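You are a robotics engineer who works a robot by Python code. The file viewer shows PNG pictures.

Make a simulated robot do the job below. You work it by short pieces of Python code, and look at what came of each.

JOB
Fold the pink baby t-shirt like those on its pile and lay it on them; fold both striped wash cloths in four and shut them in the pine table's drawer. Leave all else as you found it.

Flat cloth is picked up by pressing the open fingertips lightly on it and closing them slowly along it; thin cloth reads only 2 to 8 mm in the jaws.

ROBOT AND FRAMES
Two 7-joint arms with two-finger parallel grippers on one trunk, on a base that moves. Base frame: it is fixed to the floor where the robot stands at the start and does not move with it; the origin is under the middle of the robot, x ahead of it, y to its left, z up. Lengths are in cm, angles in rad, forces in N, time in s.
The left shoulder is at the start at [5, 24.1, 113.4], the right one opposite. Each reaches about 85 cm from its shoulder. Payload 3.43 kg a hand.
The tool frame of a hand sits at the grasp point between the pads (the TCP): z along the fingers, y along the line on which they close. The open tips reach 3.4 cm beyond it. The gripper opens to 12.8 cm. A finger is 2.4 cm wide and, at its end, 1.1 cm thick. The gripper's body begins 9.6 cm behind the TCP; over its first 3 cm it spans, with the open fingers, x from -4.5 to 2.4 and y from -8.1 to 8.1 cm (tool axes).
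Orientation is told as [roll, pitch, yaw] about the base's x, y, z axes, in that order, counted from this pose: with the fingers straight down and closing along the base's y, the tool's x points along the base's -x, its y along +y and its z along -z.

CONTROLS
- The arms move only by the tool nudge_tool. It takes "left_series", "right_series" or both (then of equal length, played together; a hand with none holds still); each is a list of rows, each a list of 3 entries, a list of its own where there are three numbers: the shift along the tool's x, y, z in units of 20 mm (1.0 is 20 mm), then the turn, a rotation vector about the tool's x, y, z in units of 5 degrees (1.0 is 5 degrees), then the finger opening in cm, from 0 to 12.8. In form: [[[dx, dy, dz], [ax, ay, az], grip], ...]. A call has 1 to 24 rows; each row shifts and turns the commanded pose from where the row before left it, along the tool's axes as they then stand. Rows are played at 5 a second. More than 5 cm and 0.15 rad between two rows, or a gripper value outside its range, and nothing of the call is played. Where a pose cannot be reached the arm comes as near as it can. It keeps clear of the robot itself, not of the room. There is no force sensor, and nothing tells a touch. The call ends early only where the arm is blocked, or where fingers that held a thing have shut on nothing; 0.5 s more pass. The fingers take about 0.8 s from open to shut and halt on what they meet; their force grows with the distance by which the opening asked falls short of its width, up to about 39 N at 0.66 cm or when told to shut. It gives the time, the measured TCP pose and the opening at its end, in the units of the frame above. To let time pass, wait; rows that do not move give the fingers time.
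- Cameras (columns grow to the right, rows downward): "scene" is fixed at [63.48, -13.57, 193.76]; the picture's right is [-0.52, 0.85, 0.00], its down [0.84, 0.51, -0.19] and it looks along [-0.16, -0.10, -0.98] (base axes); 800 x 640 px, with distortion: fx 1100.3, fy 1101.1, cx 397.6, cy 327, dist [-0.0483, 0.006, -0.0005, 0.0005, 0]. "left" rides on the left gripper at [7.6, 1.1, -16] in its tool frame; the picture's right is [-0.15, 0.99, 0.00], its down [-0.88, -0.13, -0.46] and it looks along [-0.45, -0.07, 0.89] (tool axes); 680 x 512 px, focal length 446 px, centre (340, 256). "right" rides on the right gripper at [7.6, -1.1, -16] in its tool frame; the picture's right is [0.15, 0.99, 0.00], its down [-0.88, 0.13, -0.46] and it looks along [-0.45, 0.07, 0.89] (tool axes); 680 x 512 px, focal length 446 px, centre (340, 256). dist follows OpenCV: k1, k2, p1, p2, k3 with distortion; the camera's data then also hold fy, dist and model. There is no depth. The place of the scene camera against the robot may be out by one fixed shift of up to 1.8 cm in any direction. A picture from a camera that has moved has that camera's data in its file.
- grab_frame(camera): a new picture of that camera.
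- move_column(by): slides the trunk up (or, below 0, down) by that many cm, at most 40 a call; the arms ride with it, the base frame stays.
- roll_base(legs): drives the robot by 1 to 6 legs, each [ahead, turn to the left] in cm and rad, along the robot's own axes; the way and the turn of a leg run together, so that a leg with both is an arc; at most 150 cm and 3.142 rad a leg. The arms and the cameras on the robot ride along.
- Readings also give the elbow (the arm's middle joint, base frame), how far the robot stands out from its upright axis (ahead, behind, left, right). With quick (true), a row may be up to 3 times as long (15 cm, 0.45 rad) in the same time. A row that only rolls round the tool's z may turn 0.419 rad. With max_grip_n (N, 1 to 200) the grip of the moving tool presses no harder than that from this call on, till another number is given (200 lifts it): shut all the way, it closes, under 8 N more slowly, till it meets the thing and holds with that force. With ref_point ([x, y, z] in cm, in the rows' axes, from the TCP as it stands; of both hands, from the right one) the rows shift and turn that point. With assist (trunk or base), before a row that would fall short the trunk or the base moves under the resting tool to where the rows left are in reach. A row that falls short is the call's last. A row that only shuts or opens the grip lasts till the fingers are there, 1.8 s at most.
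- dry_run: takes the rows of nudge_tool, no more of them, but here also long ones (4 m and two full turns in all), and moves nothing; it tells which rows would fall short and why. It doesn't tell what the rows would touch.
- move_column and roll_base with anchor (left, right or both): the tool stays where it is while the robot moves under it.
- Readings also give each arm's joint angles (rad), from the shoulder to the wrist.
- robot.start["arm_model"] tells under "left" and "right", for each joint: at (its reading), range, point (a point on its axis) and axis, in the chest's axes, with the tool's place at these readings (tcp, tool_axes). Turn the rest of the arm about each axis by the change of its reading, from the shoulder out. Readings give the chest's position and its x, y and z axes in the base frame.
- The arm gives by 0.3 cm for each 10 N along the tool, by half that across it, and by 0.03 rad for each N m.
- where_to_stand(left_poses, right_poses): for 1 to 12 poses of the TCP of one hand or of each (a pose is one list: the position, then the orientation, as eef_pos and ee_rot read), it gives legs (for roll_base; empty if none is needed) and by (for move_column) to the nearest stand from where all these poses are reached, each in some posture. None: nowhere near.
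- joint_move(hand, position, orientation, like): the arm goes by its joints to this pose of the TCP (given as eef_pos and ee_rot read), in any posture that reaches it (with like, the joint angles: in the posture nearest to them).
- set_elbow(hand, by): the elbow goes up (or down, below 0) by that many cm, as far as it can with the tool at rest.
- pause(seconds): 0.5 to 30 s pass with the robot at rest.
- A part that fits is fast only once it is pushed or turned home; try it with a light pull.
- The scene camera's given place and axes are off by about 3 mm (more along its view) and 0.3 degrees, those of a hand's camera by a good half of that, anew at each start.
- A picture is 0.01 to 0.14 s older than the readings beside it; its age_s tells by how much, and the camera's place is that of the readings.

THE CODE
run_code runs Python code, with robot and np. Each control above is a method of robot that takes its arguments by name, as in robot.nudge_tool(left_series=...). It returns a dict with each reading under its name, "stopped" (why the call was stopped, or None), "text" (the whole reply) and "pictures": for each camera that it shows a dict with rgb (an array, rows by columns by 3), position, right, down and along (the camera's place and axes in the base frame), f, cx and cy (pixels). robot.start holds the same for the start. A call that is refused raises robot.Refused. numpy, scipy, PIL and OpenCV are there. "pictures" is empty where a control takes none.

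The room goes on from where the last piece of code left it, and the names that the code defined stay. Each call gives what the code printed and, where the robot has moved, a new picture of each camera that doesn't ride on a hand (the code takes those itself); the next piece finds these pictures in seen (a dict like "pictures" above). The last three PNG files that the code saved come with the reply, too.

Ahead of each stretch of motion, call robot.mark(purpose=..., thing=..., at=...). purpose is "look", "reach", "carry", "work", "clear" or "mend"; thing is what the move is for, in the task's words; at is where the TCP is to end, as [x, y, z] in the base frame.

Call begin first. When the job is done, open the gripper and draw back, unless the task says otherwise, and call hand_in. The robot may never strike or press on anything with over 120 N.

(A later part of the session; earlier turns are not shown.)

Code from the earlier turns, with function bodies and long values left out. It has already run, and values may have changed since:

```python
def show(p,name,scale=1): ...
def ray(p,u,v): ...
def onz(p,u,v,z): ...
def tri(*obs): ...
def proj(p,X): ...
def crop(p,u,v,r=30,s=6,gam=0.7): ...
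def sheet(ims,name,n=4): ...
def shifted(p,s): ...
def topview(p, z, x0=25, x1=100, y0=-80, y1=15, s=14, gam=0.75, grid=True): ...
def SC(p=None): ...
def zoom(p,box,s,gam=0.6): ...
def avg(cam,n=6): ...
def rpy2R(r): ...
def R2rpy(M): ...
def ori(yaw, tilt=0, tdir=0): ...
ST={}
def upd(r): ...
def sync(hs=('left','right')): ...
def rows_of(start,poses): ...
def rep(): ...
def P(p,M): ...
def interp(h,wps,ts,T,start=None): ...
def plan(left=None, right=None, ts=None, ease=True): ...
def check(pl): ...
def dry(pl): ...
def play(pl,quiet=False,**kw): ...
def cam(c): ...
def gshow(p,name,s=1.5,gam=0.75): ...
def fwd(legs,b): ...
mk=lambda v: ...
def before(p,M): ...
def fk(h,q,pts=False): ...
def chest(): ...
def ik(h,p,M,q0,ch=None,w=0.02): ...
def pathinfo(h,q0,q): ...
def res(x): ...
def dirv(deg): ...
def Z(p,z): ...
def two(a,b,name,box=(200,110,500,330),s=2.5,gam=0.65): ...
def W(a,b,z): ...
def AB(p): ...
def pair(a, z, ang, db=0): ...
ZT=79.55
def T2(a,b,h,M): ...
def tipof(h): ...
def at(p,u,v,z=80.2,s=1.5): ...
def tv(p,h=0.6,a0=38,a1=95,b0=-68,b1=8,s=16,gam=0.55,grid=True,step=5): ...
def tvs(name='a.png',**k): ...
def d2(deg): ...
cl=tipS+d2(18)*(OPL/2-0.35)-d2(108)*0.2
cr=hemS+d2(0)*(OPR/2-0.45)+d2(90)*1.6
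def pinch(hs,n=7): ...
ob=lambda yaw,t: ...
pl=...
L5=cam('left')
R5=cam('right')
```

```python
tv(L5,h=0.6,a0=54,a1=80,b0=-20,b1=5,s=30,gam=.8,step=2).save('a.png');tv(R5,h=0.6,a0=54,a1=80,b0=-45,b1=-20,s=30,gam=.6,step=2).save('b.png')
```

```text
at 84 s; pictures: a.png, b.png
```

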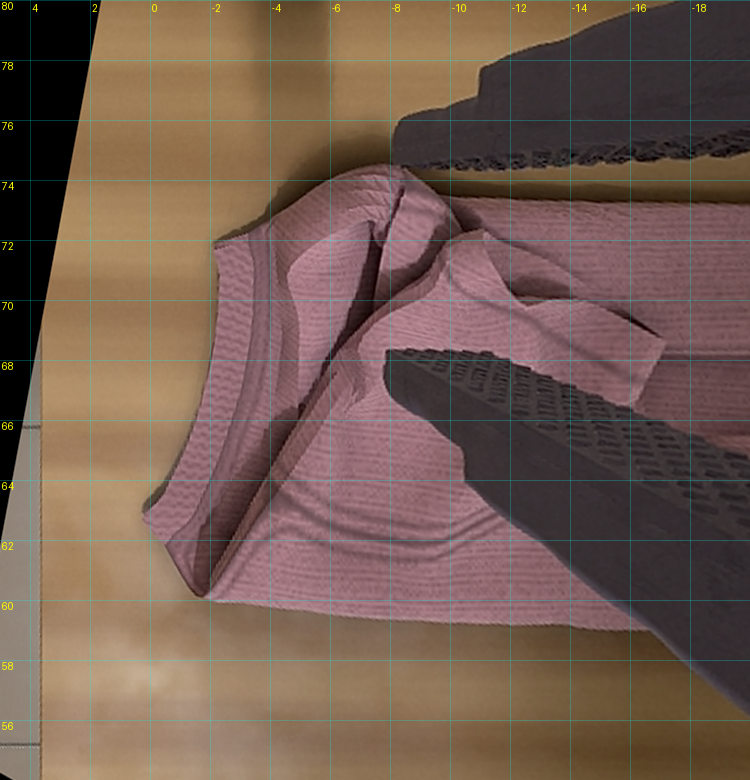

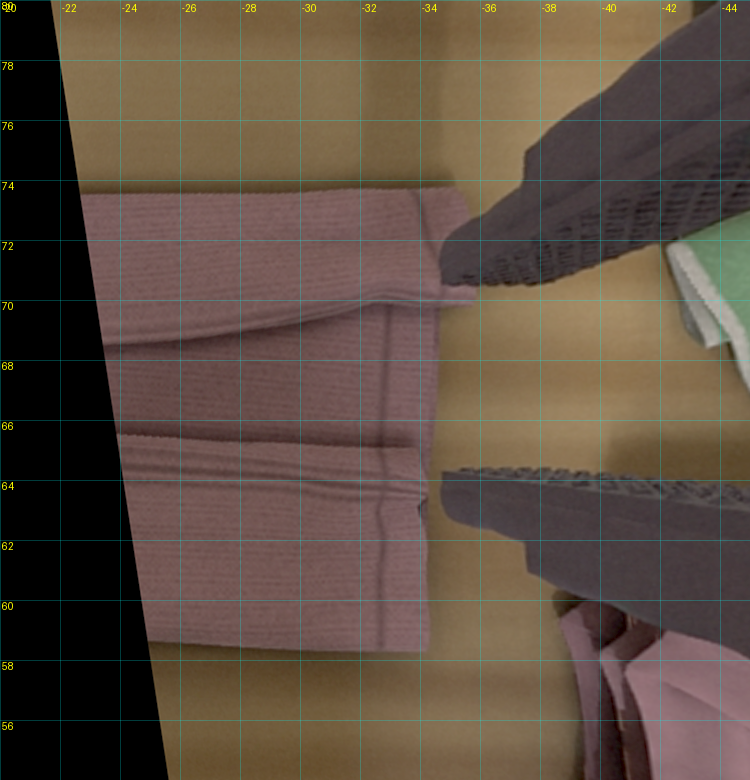

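```python
ch=(66.8,-32.8)
Mh=ori(0,4,90)
pl=plan(left=[(*T2(69,-18,10,ori(-45)),4.4),(*T2(66.8,-31.5,6,ori(-4,3,90)),4.4),(*T2(*ch,2.0,Mh),4.4)],
        right=[(*T2(59,-44,14,ori(-60)),4.5),(*T2(52,-52,16,ori(-30)),5),(*T2(51.5,-52.5,16,ori(-25)),5)],ts=[7,14,18])
robot.mark(purpose='reach',thing='pink baby t-shirt (hem)',at=list(map(float,T2(*ch,0.25,Mh)[0])))
dry(pl)
q=np.array(ST['left_joint angles'])
for w in [T2(*ch,0.3,Mh),T2(66.8,-29,6,ori(0,20,-90)),T2(66.8,-23,7,ori(0,45,-90)),T2(66.8,-6,3,ori(0,35,-90))]:
    q,e=ik('left',*w,q);print(q.round(2),round(e,2))
for y0,y1 in((0,-180),(-180,0)):
    q=np.array(ST['right_joint angles']);q[6]=-2.1 if y0==0 else 1
    for w in [T2(66,-17,0.5,ori(y0,20,90)),T2(66,-12,20,ori(y0)),T2(60,-25,25,ori(-90)),T2(54.6,-38,24,ori(y1)),T2(54.6,-54,8,ori(y1,45,90))]:
        q,e=ik('right',*w,q);print(y0,q.round(2),round(e,2))
```

```text
left 18 max step 3.0 cm 0.134 rad
right 18 max step 2.3 cm 0.090 rad
left hand would fall short: row 15, 18 (row 15: the arm would meet the robot's body; short by 0.9 cm and 0.017 rad; no clear posture reaches the last pose from here; it does with the base 10.0 cm ahead and 0.0 to the left and the trunk moved by -15.0; with assist the robot looks for a place from which the rows are in reach)
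[ 1.6  -0.38 -2.    0.64  1.91 -1.39  0.97] 0.0
[ 1.69  0.18 -1.82  1.29  1.93 -1.08  1.01] 0.0
[ 1.45  0.62 -1.62  1.5   2.1  -0.89  0.62] 0.0
[ 1.45  0.88 -1.66  1.47  2.08 -1.09  0.39] 0.0
0 [ 1.5   0.23 -1.71  1.32 -1.43  1.09 -2.09] 0.0
0 [ 1.88 -0.3  -1.62  0.67 -1.28  1.71 -2.15] 0.0
0 [ 2.2   0.21 -1.85  1.42 -0.94  1.56 -0.45] 0.0
0 [ 2.63  0.49 -2.32  1.87 -0.72  1.31  0.9 ] 0.0
0 [ 2.25  1.42 -2.55  1.69 -0.67  1.2  -0.07] 0.0
-180 [ 1.5   0.22 -1.71  1.32 -1.43  1.09  1.05] 0.0
-180 [ 1.88 -0.3  -1.62  0.67 -1.28  1.71  0.99] 0.0
-180 [ 1.88  0.22 -1.4   1.42 -1.3   1.85 -0.3 ] 0.0
-180 [ 1.73  0.64 -1.18  1.87 -1.29  1.99 -1.82] 0.0
-180 [ 0.3   1.33 -0.31  1.69 -1.02  1.46 -2.98] 0.0
at 84 s; pictures: scene
```

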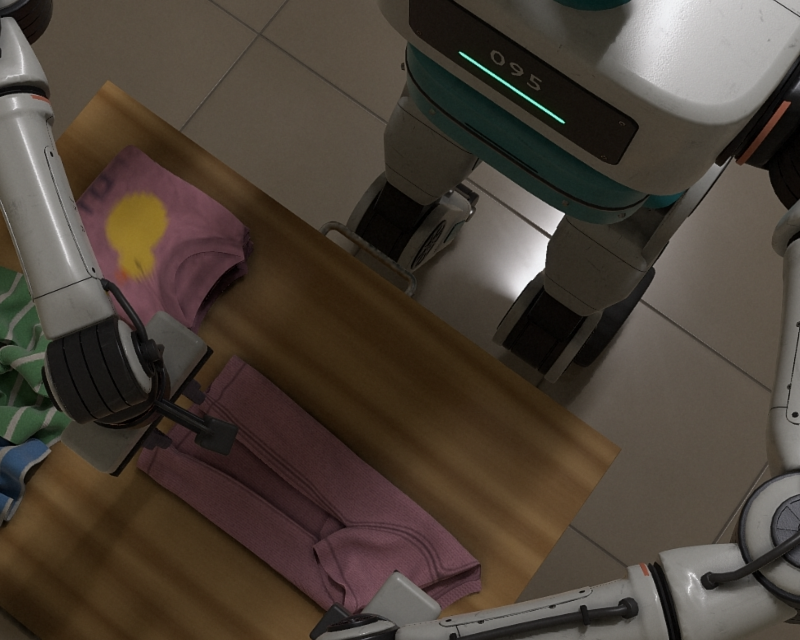

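```python
for Mh in (ori(0,6,0),ori(0,8,20),ori(0,10,15)):
    pl=plan(left=[(*T2(69,-18,10,ori(-45,4,0)),4.4),(*T2(66.8,-31.5,6,Mh),4.4),(*T2(*ch,0.2,Mh),4.4)],
        right=[(*T2(59,-44,14,ori(-60)),4.5),(*T2(52,-52,16,ori(-30)),5),(*T2(51.5,-52.5,16,ori(-25)),5)],ts=[7,15,19])
    dry(pl);print(ik('left',*T2(*ch,0.3,Mh),np.array(ST['left_joint angles']))[0].round(2))
```

```text
left 19 max step 2.6 cm 0.133 rad
right 19 max step 2.1 cm 0.085 rad
every row is in reach
[ 1.68 -0.24 -2.02  0.97  1.84 -1.21  1.16]
left 19 max step 2.6 cm 0.133 rad
right 19 max step 2.1 cm 0.085 rad
every row is in reach
[ 1.68 -0.28 -2.03  0.95  1.81 -1.24  1.18]
left 19 max step 2.6 cm 0.133 rad
right 19 max step 2.1 cm 0.085 rad
every row is in reach
[ 1.69 -0.26 -2.02  1.01  1.75 -1.22  1.24]
at 84 s; pictures: scene
```

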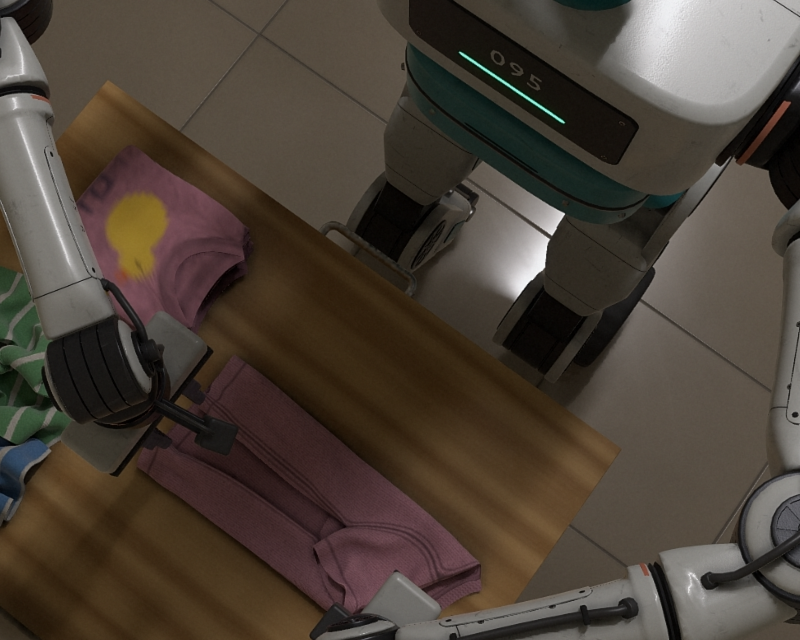

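```python
Mh=ori(0,7,25);ch=(66.9,-32.8)
pl=plan(left=[(*T2(69,-18,10,ori(-45,4,0)),4.4),(*T2(66.9,-31.8,5.5,Mh),4.4),(*T2(*ch,1.6,Mh),4.4),(*T2(*ch,0.35,Mh),4.4)],
        right=[(*T2(59,-44,14,ori(-60)),4.5),(*T2(52,-52,16,ori(-28)),5),(*T2(51.5,-52.5,16,ori(-20)),5),(None,None,None)],ts=[7,15,18,21])
play(pl);L5=cam('left');gshow(L5,'l.png')
```

```text
left [63.63, -38.28, 83.65] err [ 0.   -0.01  0.38] rot err 0.2 open 4.29 q [1.679, -0.291, -2.026, 0.908, 1.838, -1.26, 1.145] elb [48.5, -13.2, 115.4]
right [47.0, -56.44, 98.91] err [-0.06  0.07 -0.04] rot err 0.2 open 4.84 q [1.963, 1.215, -1.684, 2.138, -1.318, 1.71, -1.855] elb [26.1, -77.6, 117.8]
t 88.1 base [13.69, -23.96, -0.073] chest [13.36, -23.99, 113.11] stopped None
at 88 s; pictures: scene, l.png
```

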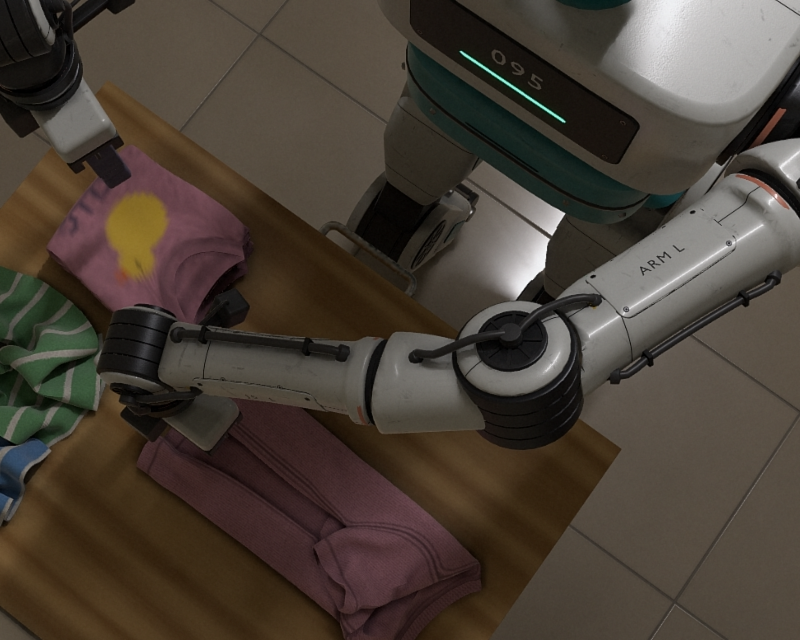

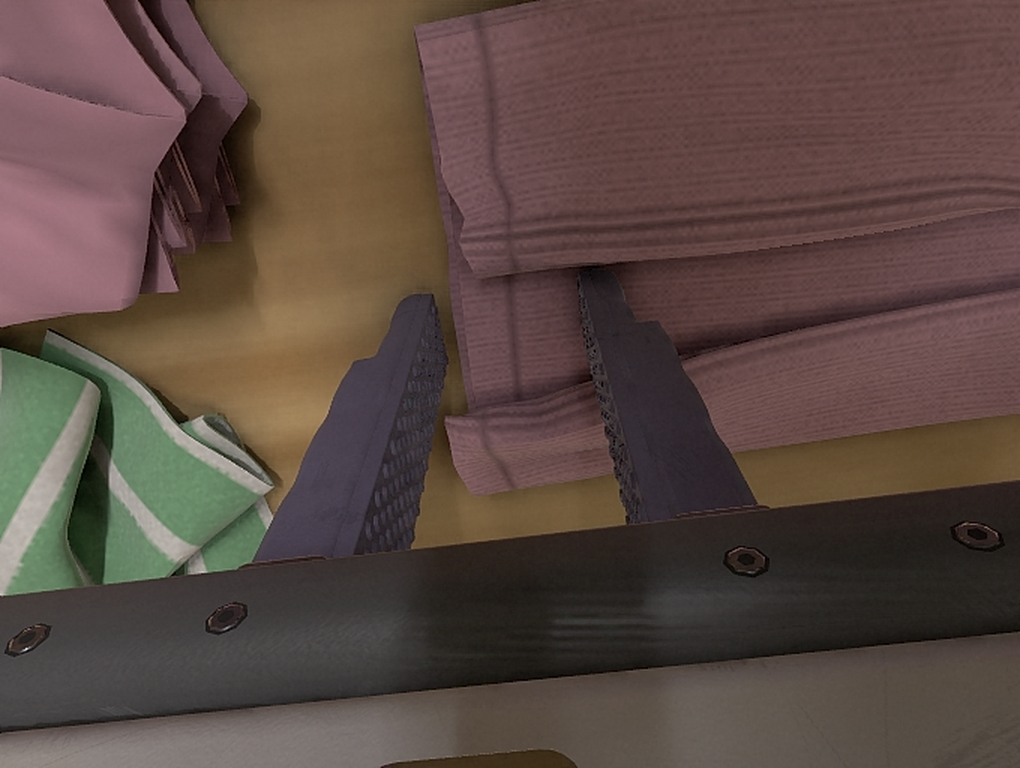

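```python
pinch(['left']);print(ST['left_opening']);a=cam('left')
ol=lambda t: ori(0,t,-90)
pl=plan(left=[(*T2(66.9,-32.0,3.0,ori(0,10,-60)),0),(*T2(66.9,-29.5,5.5,ol(25)),0)],ts=[4,8])
robot.mark(purpose='work',thing='pink baby t-shirt (fold it in half)',at=list(map(float,T2(67.2,-8.3,3,ol(30))[0])))
check(pl);play(pl);b=cam('left');two(a,b,'h.png',box=(130,0,680,380),s=1.5);S1=tvs()
```

```text
0.35
left 8 max step 1.1 cm 0.088 rad
left [64.42, -33.44, 88.18] err [ 0.02 -0.03  0.05] rot err 0.1 open 0.31 q [1.67, 0.225, -1.843, 1.316, 1.983, -0.984, 0.956] elb [51.1, 2.3, 115.7]
right [47.05, -56.48, 98.88] err [-0.01  0.03 -0.07] rot err 0.1 open 4.84 q [1.962, 1.215, -1.686, 2.138, -1.319, 1.709, -1.855] elb [26.1, -77.6, 117.8]
t 96.3 base [13.69, -23.96, -0.073] chest [13.43, -24.03, 113.2] stopped None
at 96 s; pictures: scene, h.png, a.png
```

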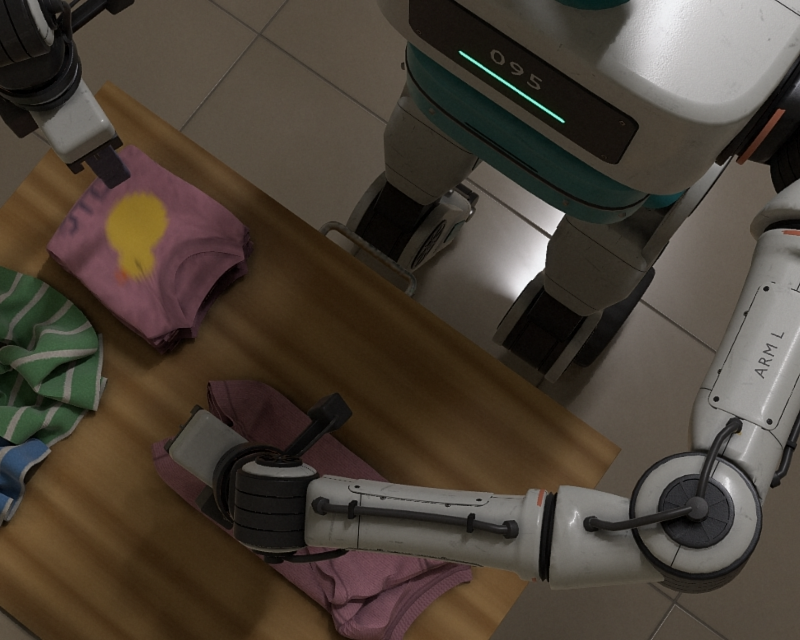

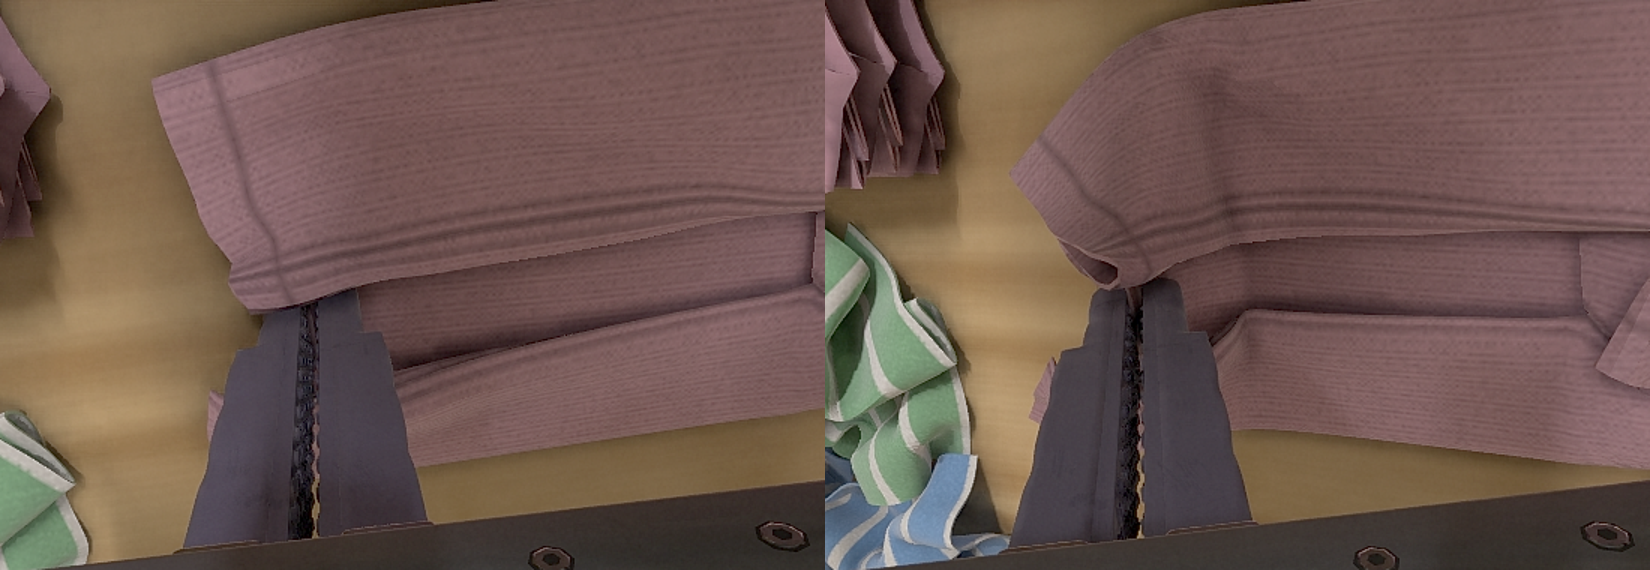

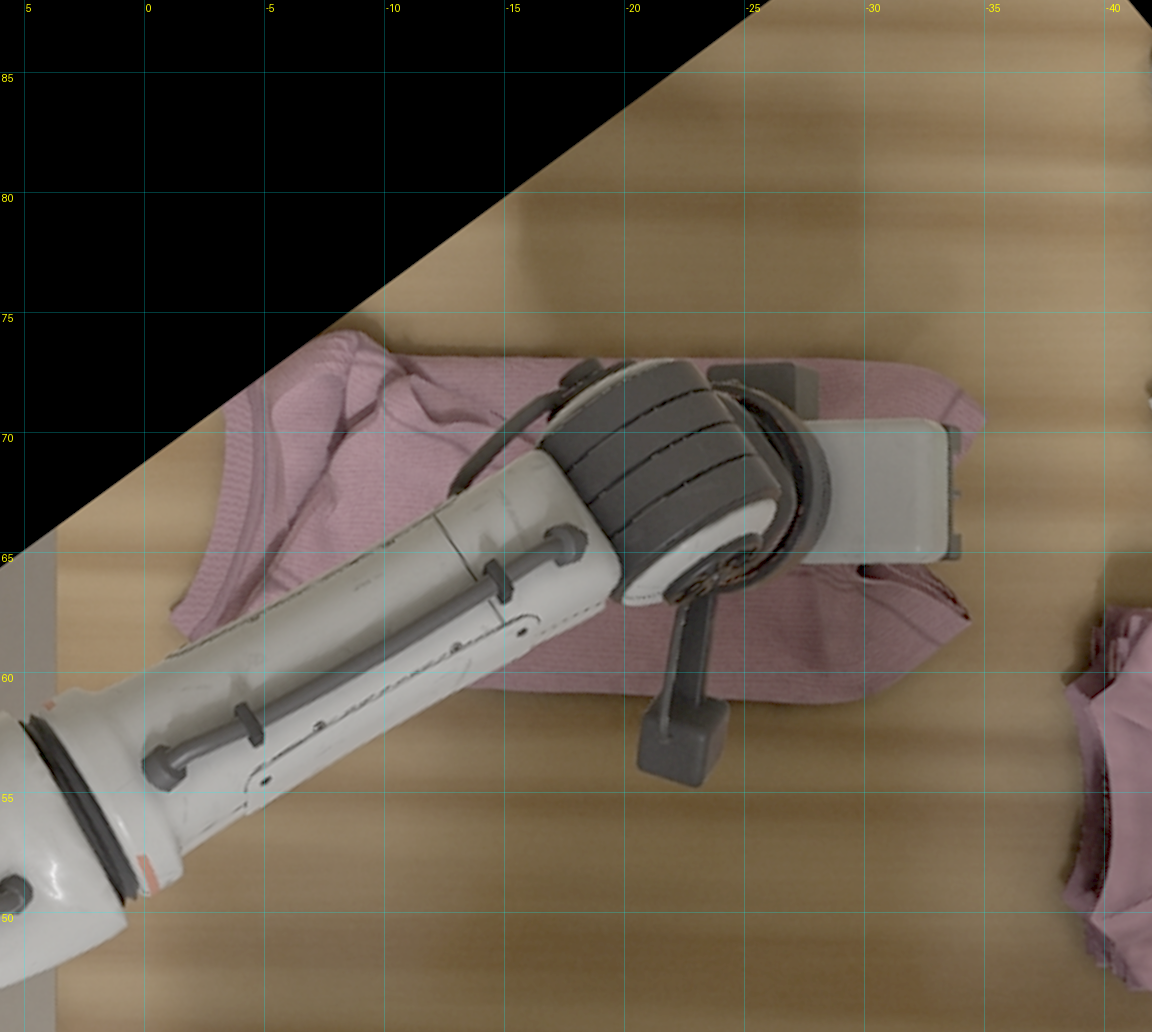

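```python
R5=avg('right',3);gshow(R5,'r.png');print(proj(R5,W(66.9,-31,84)))
zoom(S1,(120,350,330,560),5,0.45).save('a.png')
```

```text
[638.46702651 284.79461477]
at 96 s; pictures: r.png, a.png
```

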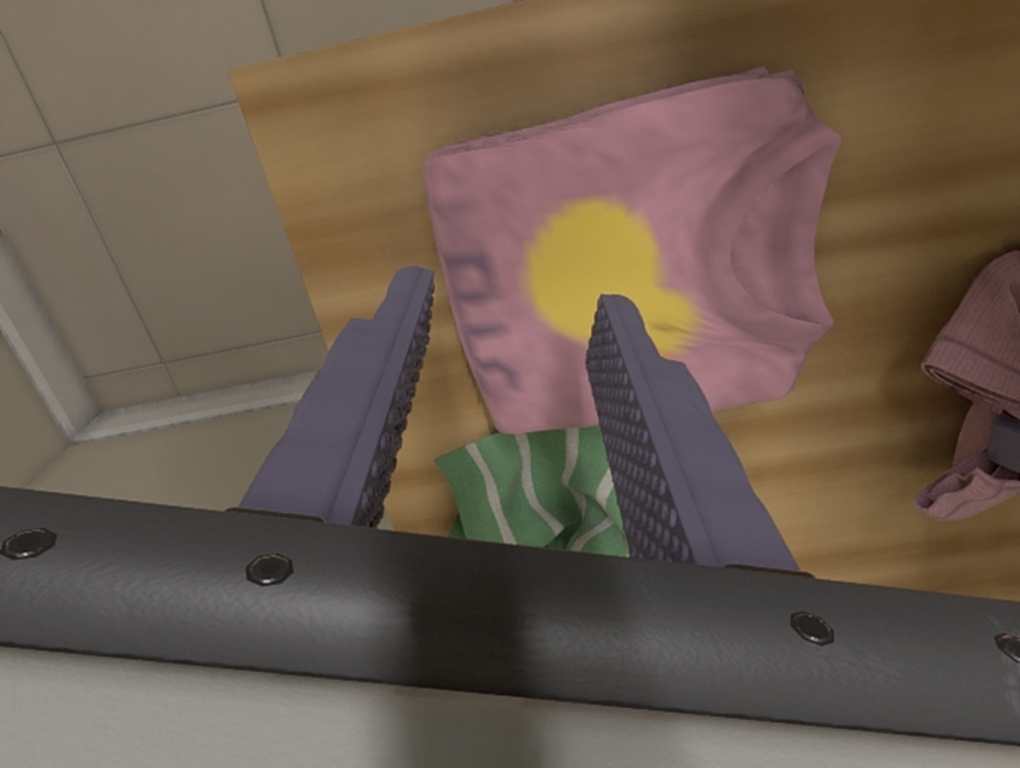

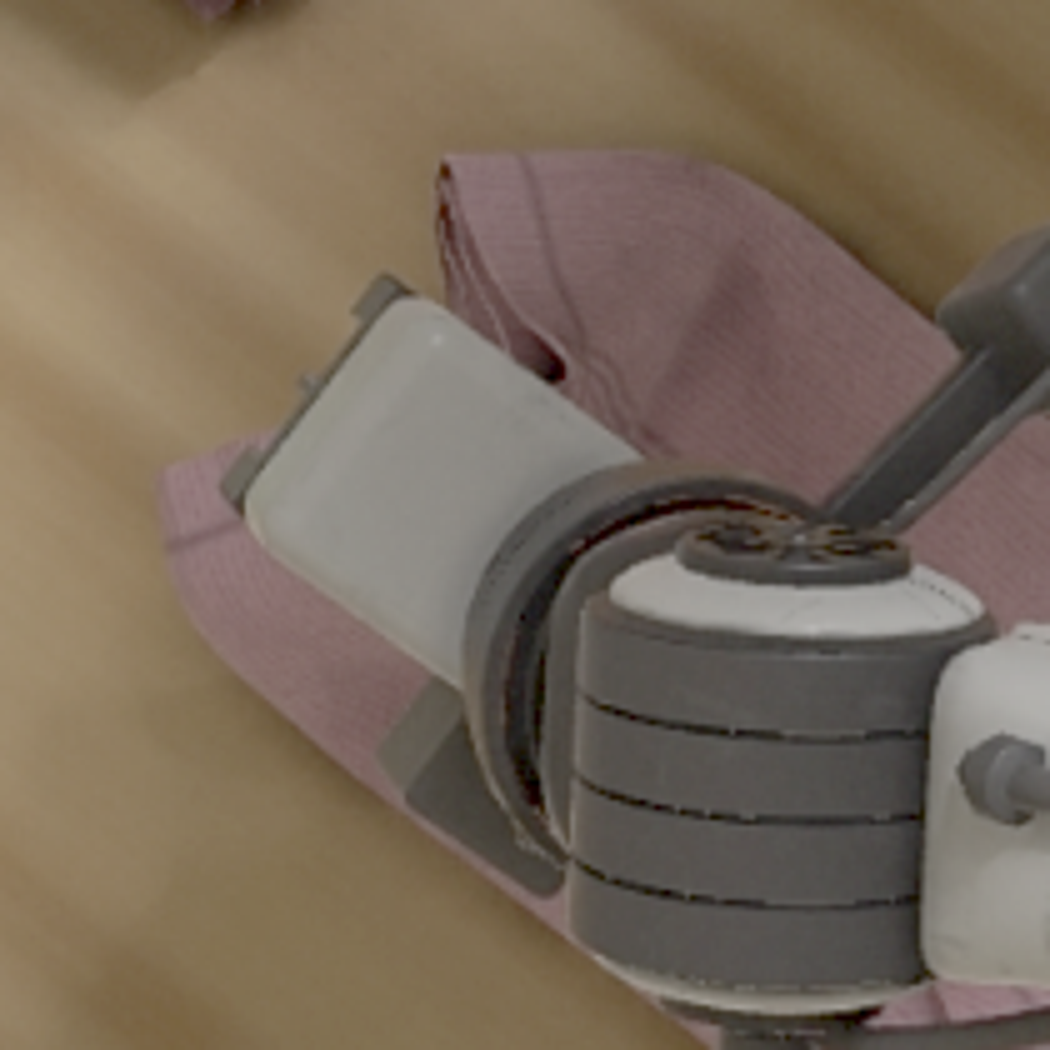

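```python
zoom(R5,(590,150,680,370),5,0.6).save('b.png')
pl=plan(left=[(*T2(66.9,-25,9,ol(36)),0),(*T2(67.0,-19,10.5,ol(44)),0),(*T2(67.1,-14,9,ol(46)),0)],ts=[4,8,12])
check(pl);play(pl);b=cam('left');gshow(b,'l.png');S1=tvs()
```

```text
left 12 max step 2.0 cm 0.052 rad
left [66.0, -16.99, 90.96] err [ 0.06 -0.02  0.05] rot err 0.2 open 0.31 q [1.484, 0.815, -1.623, 1.497, 2.236, -1.007, 0.428] elb [44.4, 19.01, 111.1]
right [47.05, -56.47, 98.89] err [-0.01  0.04 -0.06] rot err 0.1 open 4.84 q [1.962, 1.215, -1.686, 2.138, -1.319, 1.709, -1.855] elb [26.1, -77.6, 117.8]
t 99.2 base [13.69, -23.96, -0.073] chest [13.42, -24.02, 113.2] stopped None
at 99 s; pictures: scene, b.png, l.png, a.png
```

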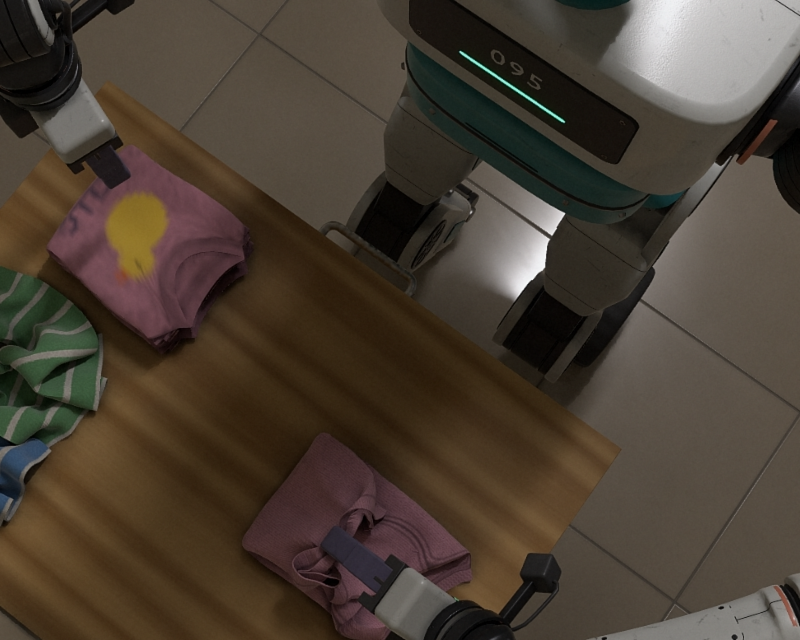

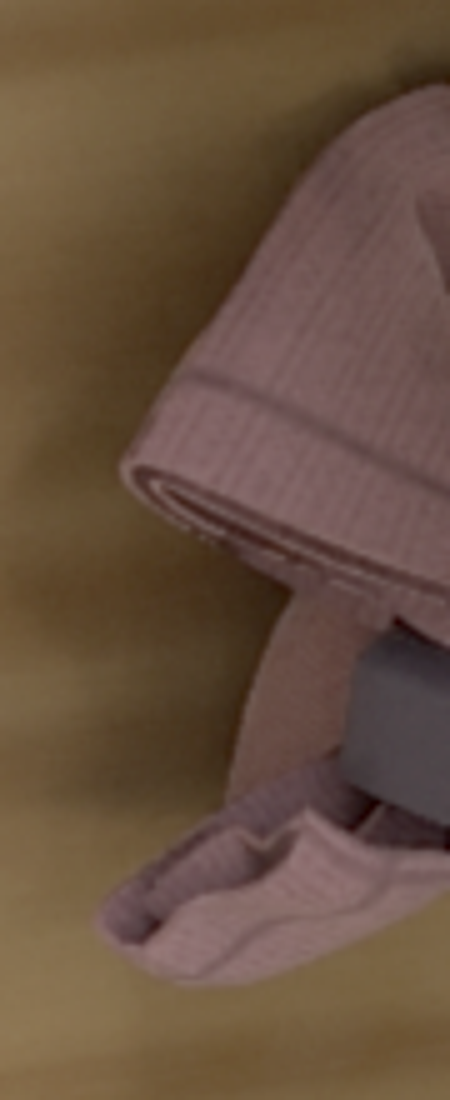

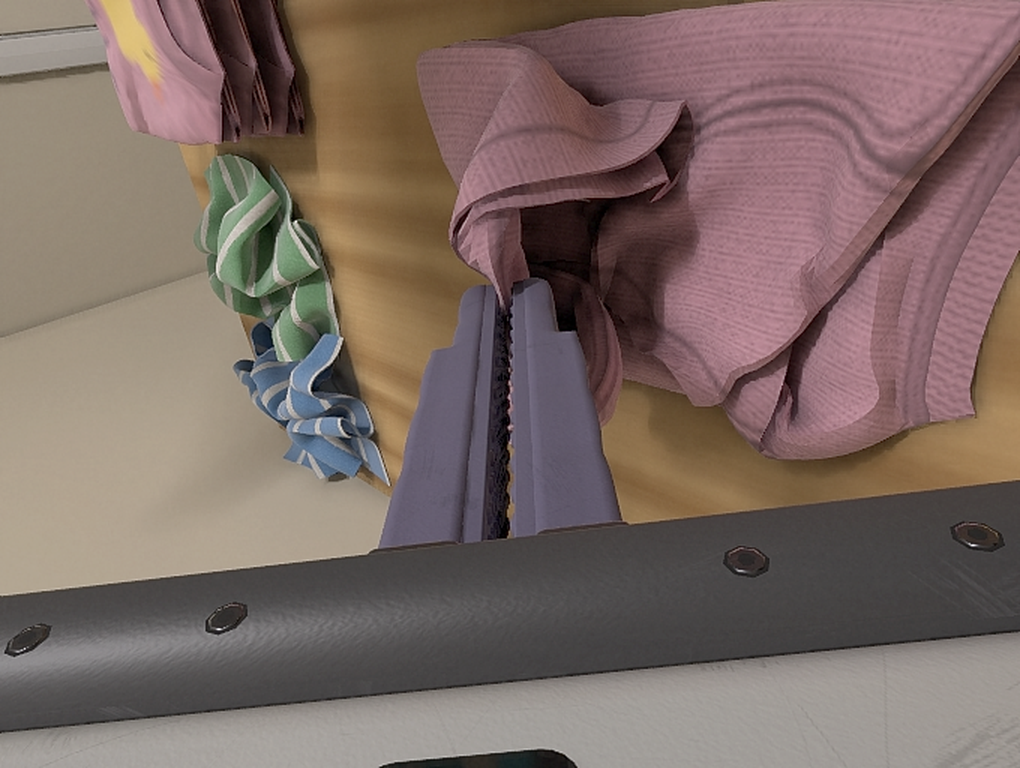

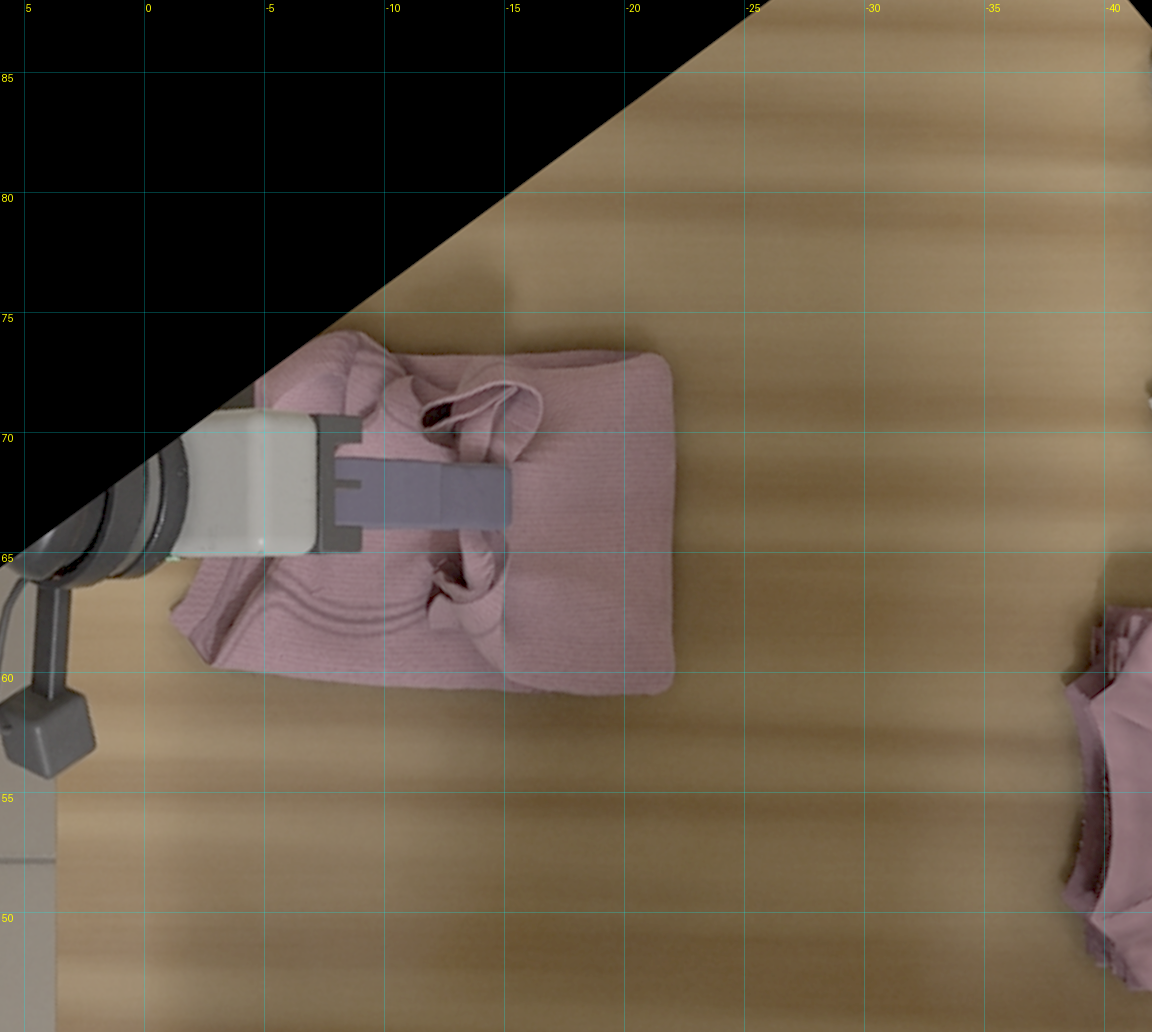

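```python
pl=plan(left=[(*T2(67.1,-11,6.8,ol(44)),0),(*T2(67.0,-8.2,4.0,ol(40)),0)],ts=[4,9])
check(pl);play(pl);b=cam('left');gshow(b,'l.png');S1=tvs(a0=52,a1=80,b0=-28,b1=6,s=32)
```

```text
left 9 max step 1.0 cm 0.016 rad
left [66.34, -11.45, 86.11] err [ 0.05 -0.01 -0.04] rot err 0.2 open 0.31 q [1.429, 0.869, -1.644, 1.45, 2.164, -1.052, 0.347] elb [43.2, 20.3, 110.0]
right [47.06, -56.47, 98.89] err [-0.    0.04 -0.06] rot err 0.1 open 4.84 q [1.962, 1.215, -1.686, 2.138, -1.319, 1.709, -1.855] elb [26.1, -77.6, 117.8]
t 101.5 base [13.69, -23.97, -0.073] chest [13.43, -24.02, 113.2] stopped None
at 102 s; pictures: scene, l.png, a.png
```

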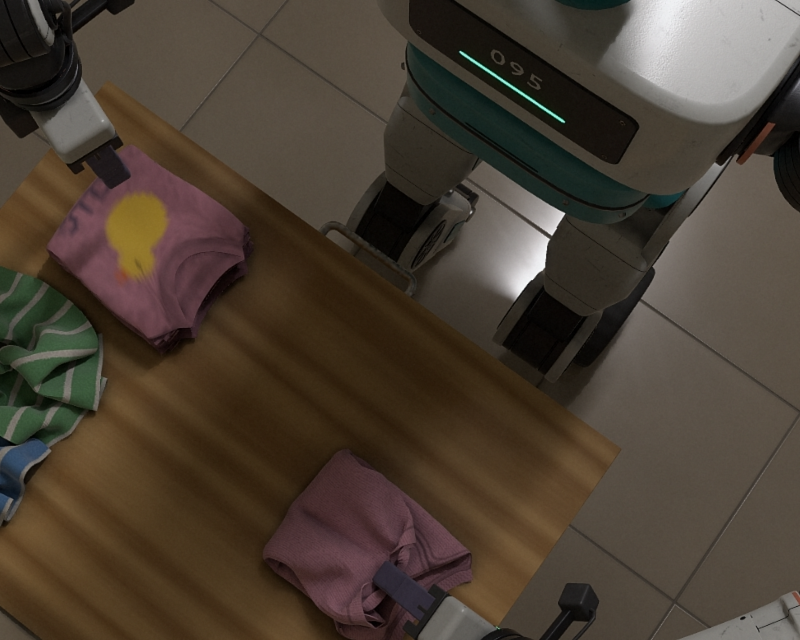

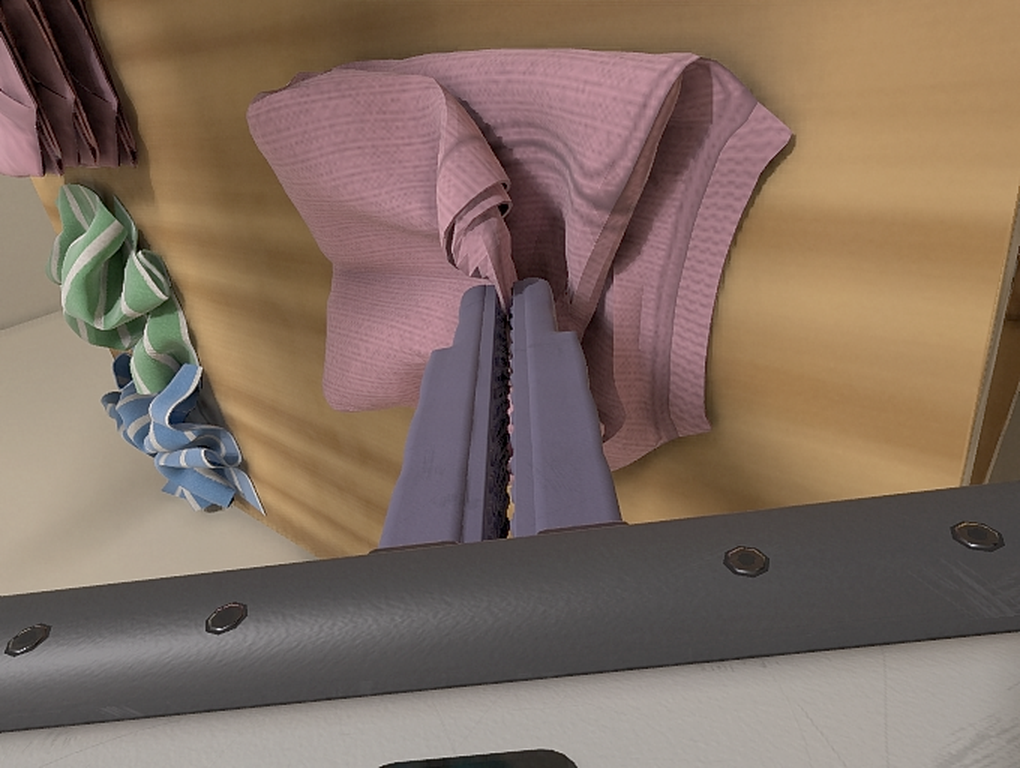

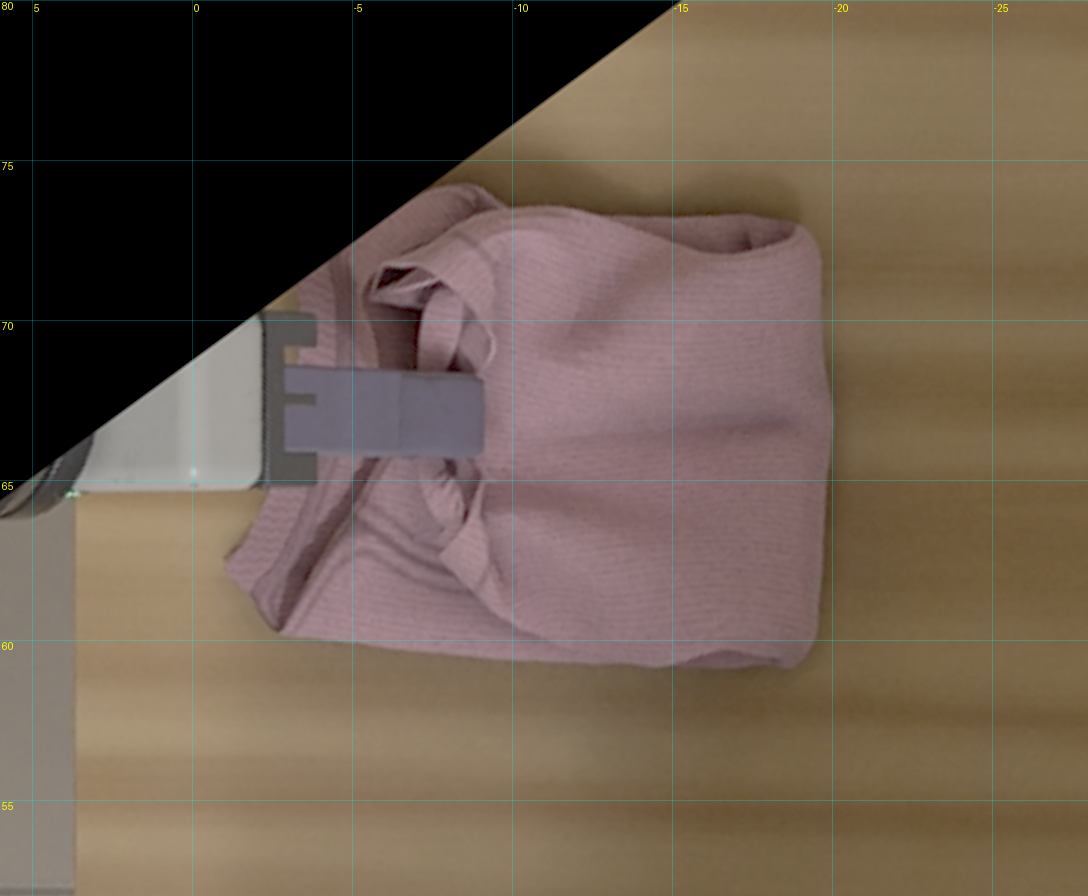

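```python
robot.mark(purpose='mend',thing='pink baby t-shirt (tucked hem corner)',at=list(map(float,T2(65.8,-7.0,10,ol(36))[0])))
pl=plan(left=[(*T2(66.5,-8.6,8,ol(38)),0),(*T2(65.8,-7.0,10,ol(36)),0)],ts=[4,8])
check(pl);play(pl);b=cam('left');gshow(b,'l.png');S1=tvs(a0=52,a1=80,b0=-28,b1=6,s=32)
```

```text
left 8 max step 1.1 cm 0.010 rad
left [65.22, -10.38, 92.26] err [ 0.04 -0.05 -0.04] rot err 0.1 open 0.31 q [1.595, 0.92, -1.662, 1.553, 2.133, -1.157, 0.494] elb [42.4, 21.5, 113.5]
right [47.05, -56.47, 98.89] err [-0.01  0.04 -0.06] rot err 0.1 open 4.84 q [1.963, 1.215, -1.684, 2.138, -1.318, 1.71, -1.855] elb [26.1, -77.6, 117.8]
t 104.0 base [13.69, -23.97, -0.073] chest [13.44, -24.02, 113.14] stopped None
at 104 s; pictures: scene, l.png, a.png
```

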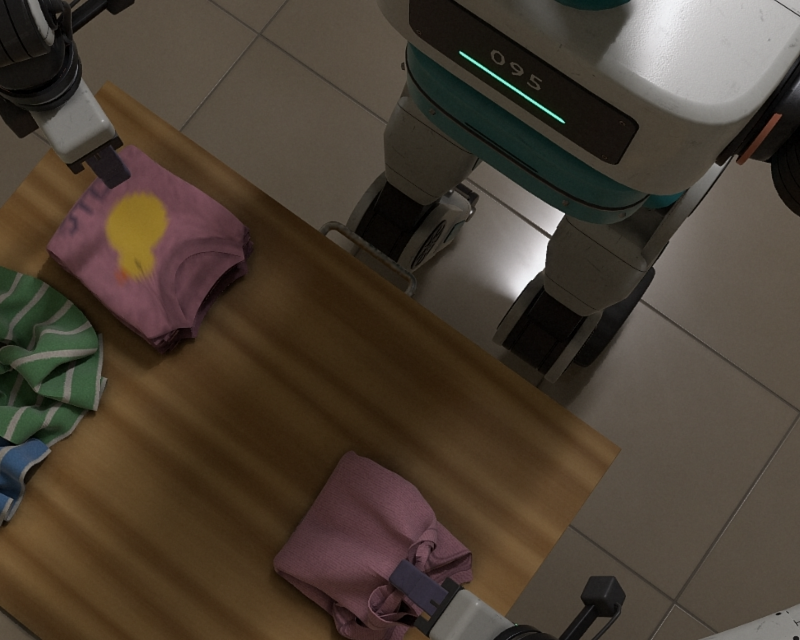

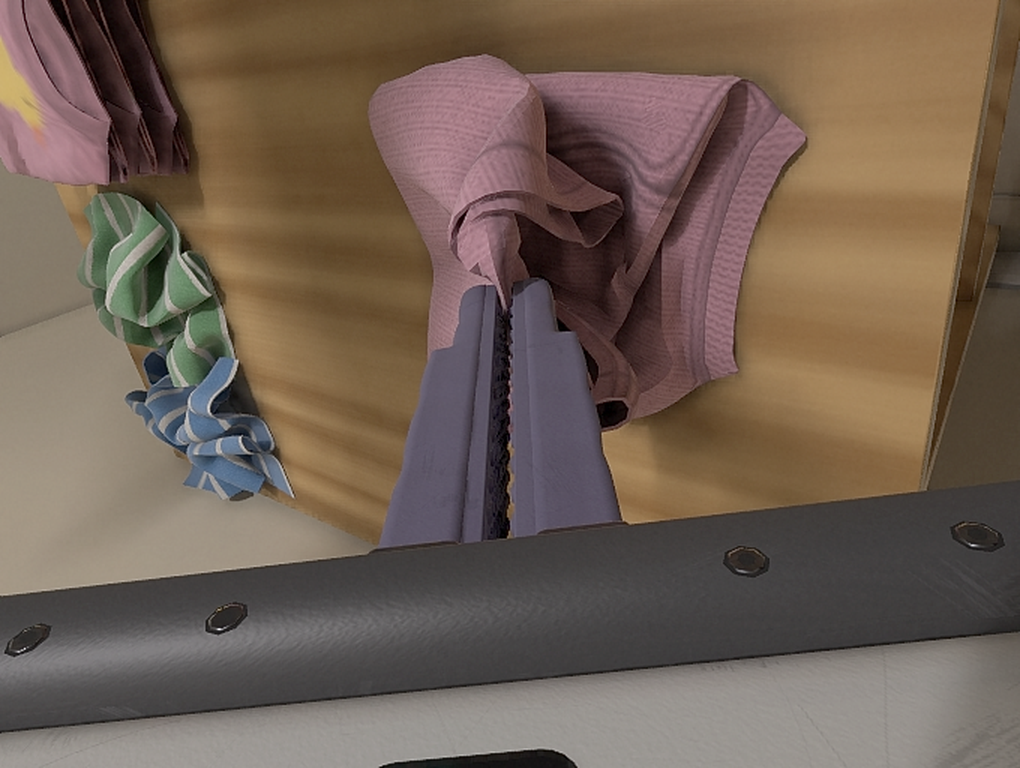

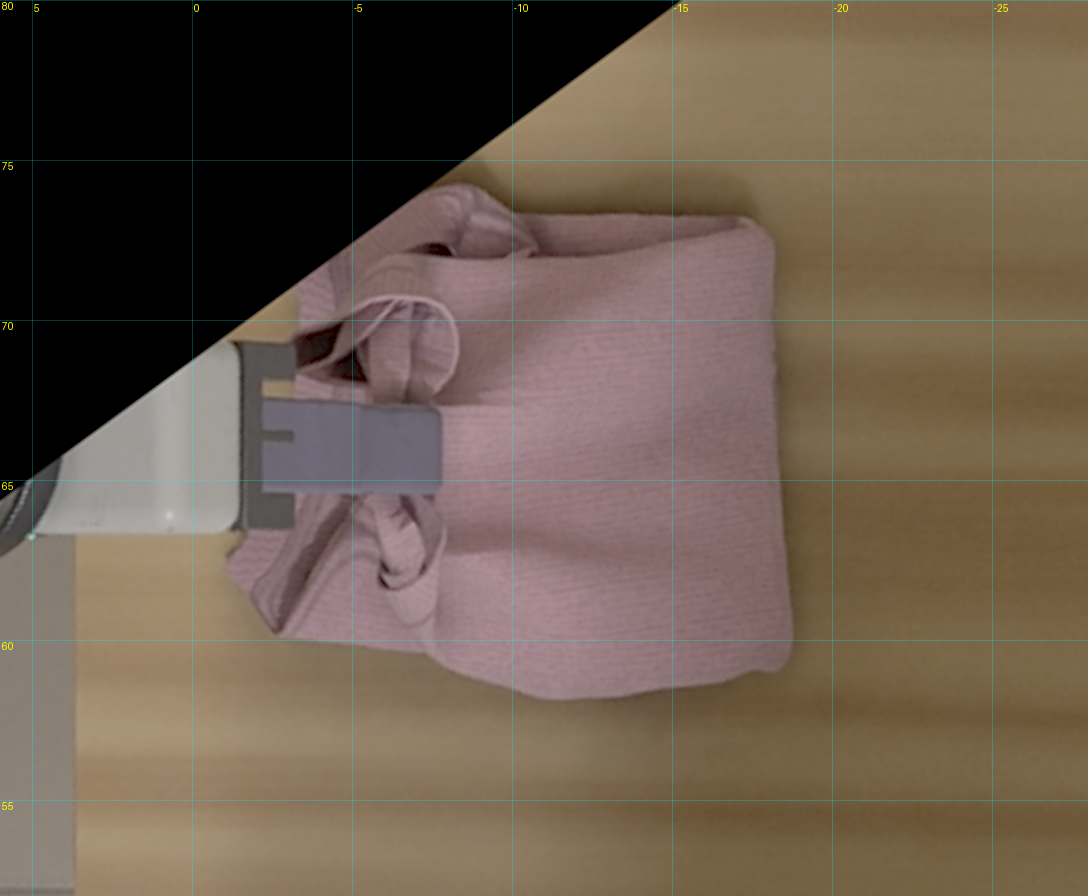

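```python
Lb=avg('left',3);tp=W(*(tipof('left')+[0,0,ZT]))
for nm,uv in dict(tip=(622,203),flap=(588,246),bulge=(545,130),far=(612,415),far2=(635,390)).items():
    print(nm,[(AB(onz(Lb,uv[0]/1.5,uv[1]/1.5,ZT+h))[:2].tolist(),h,round(float(np.linalg.norm(onz(Lb,uv[0]/1.5,uv[1]/1.5,ZT+h)-tp)),1)) for h in(2,4,6,8)])
zoom(Lb,(230,20,480,300),4,0.7).save('a.png');zoom(S1,(260,440,480,640),5,0.45).save('b.png')
```

```text
tip [([64.34, -7.17], 2, 8.1), ([63.82, -6.09], 4, 6.4), ([63.29, -5.0], 6, 5.1), ([62.76, -3.92], 8, 4.8)]
flap [([66.11, -8.86], 2, 8.2), ([65.43, -7.63], 4, 6.0), ([64.75, -6.4], 6, 4.2), ([64.07, -5.17], 8, 3.2)]
bulge [([61.52, -10.31], 2, 9.6), ([61.24, -8.95], 4, 7.8), ([60.96, -7.6], 6, 6.3), ([60.67, -6.24], 8, 5.6)]
far [([74.07, -8.44], 2, 11.5), ([72.69, -7.24], 4, 9.1), ([71.32, -6.05], 6, 6.8), ([69.95, -4.85], 8, 5.1)]
far2 [([72.51, -7.17], 2, 10.4), ([71.27, -6.09], 4, 8.1), ([70.04, -5.0], 6, 6.1), ([68.8, -3.92], 8, 4.7)]
at 107 s; pictures: a.png, b.png
```

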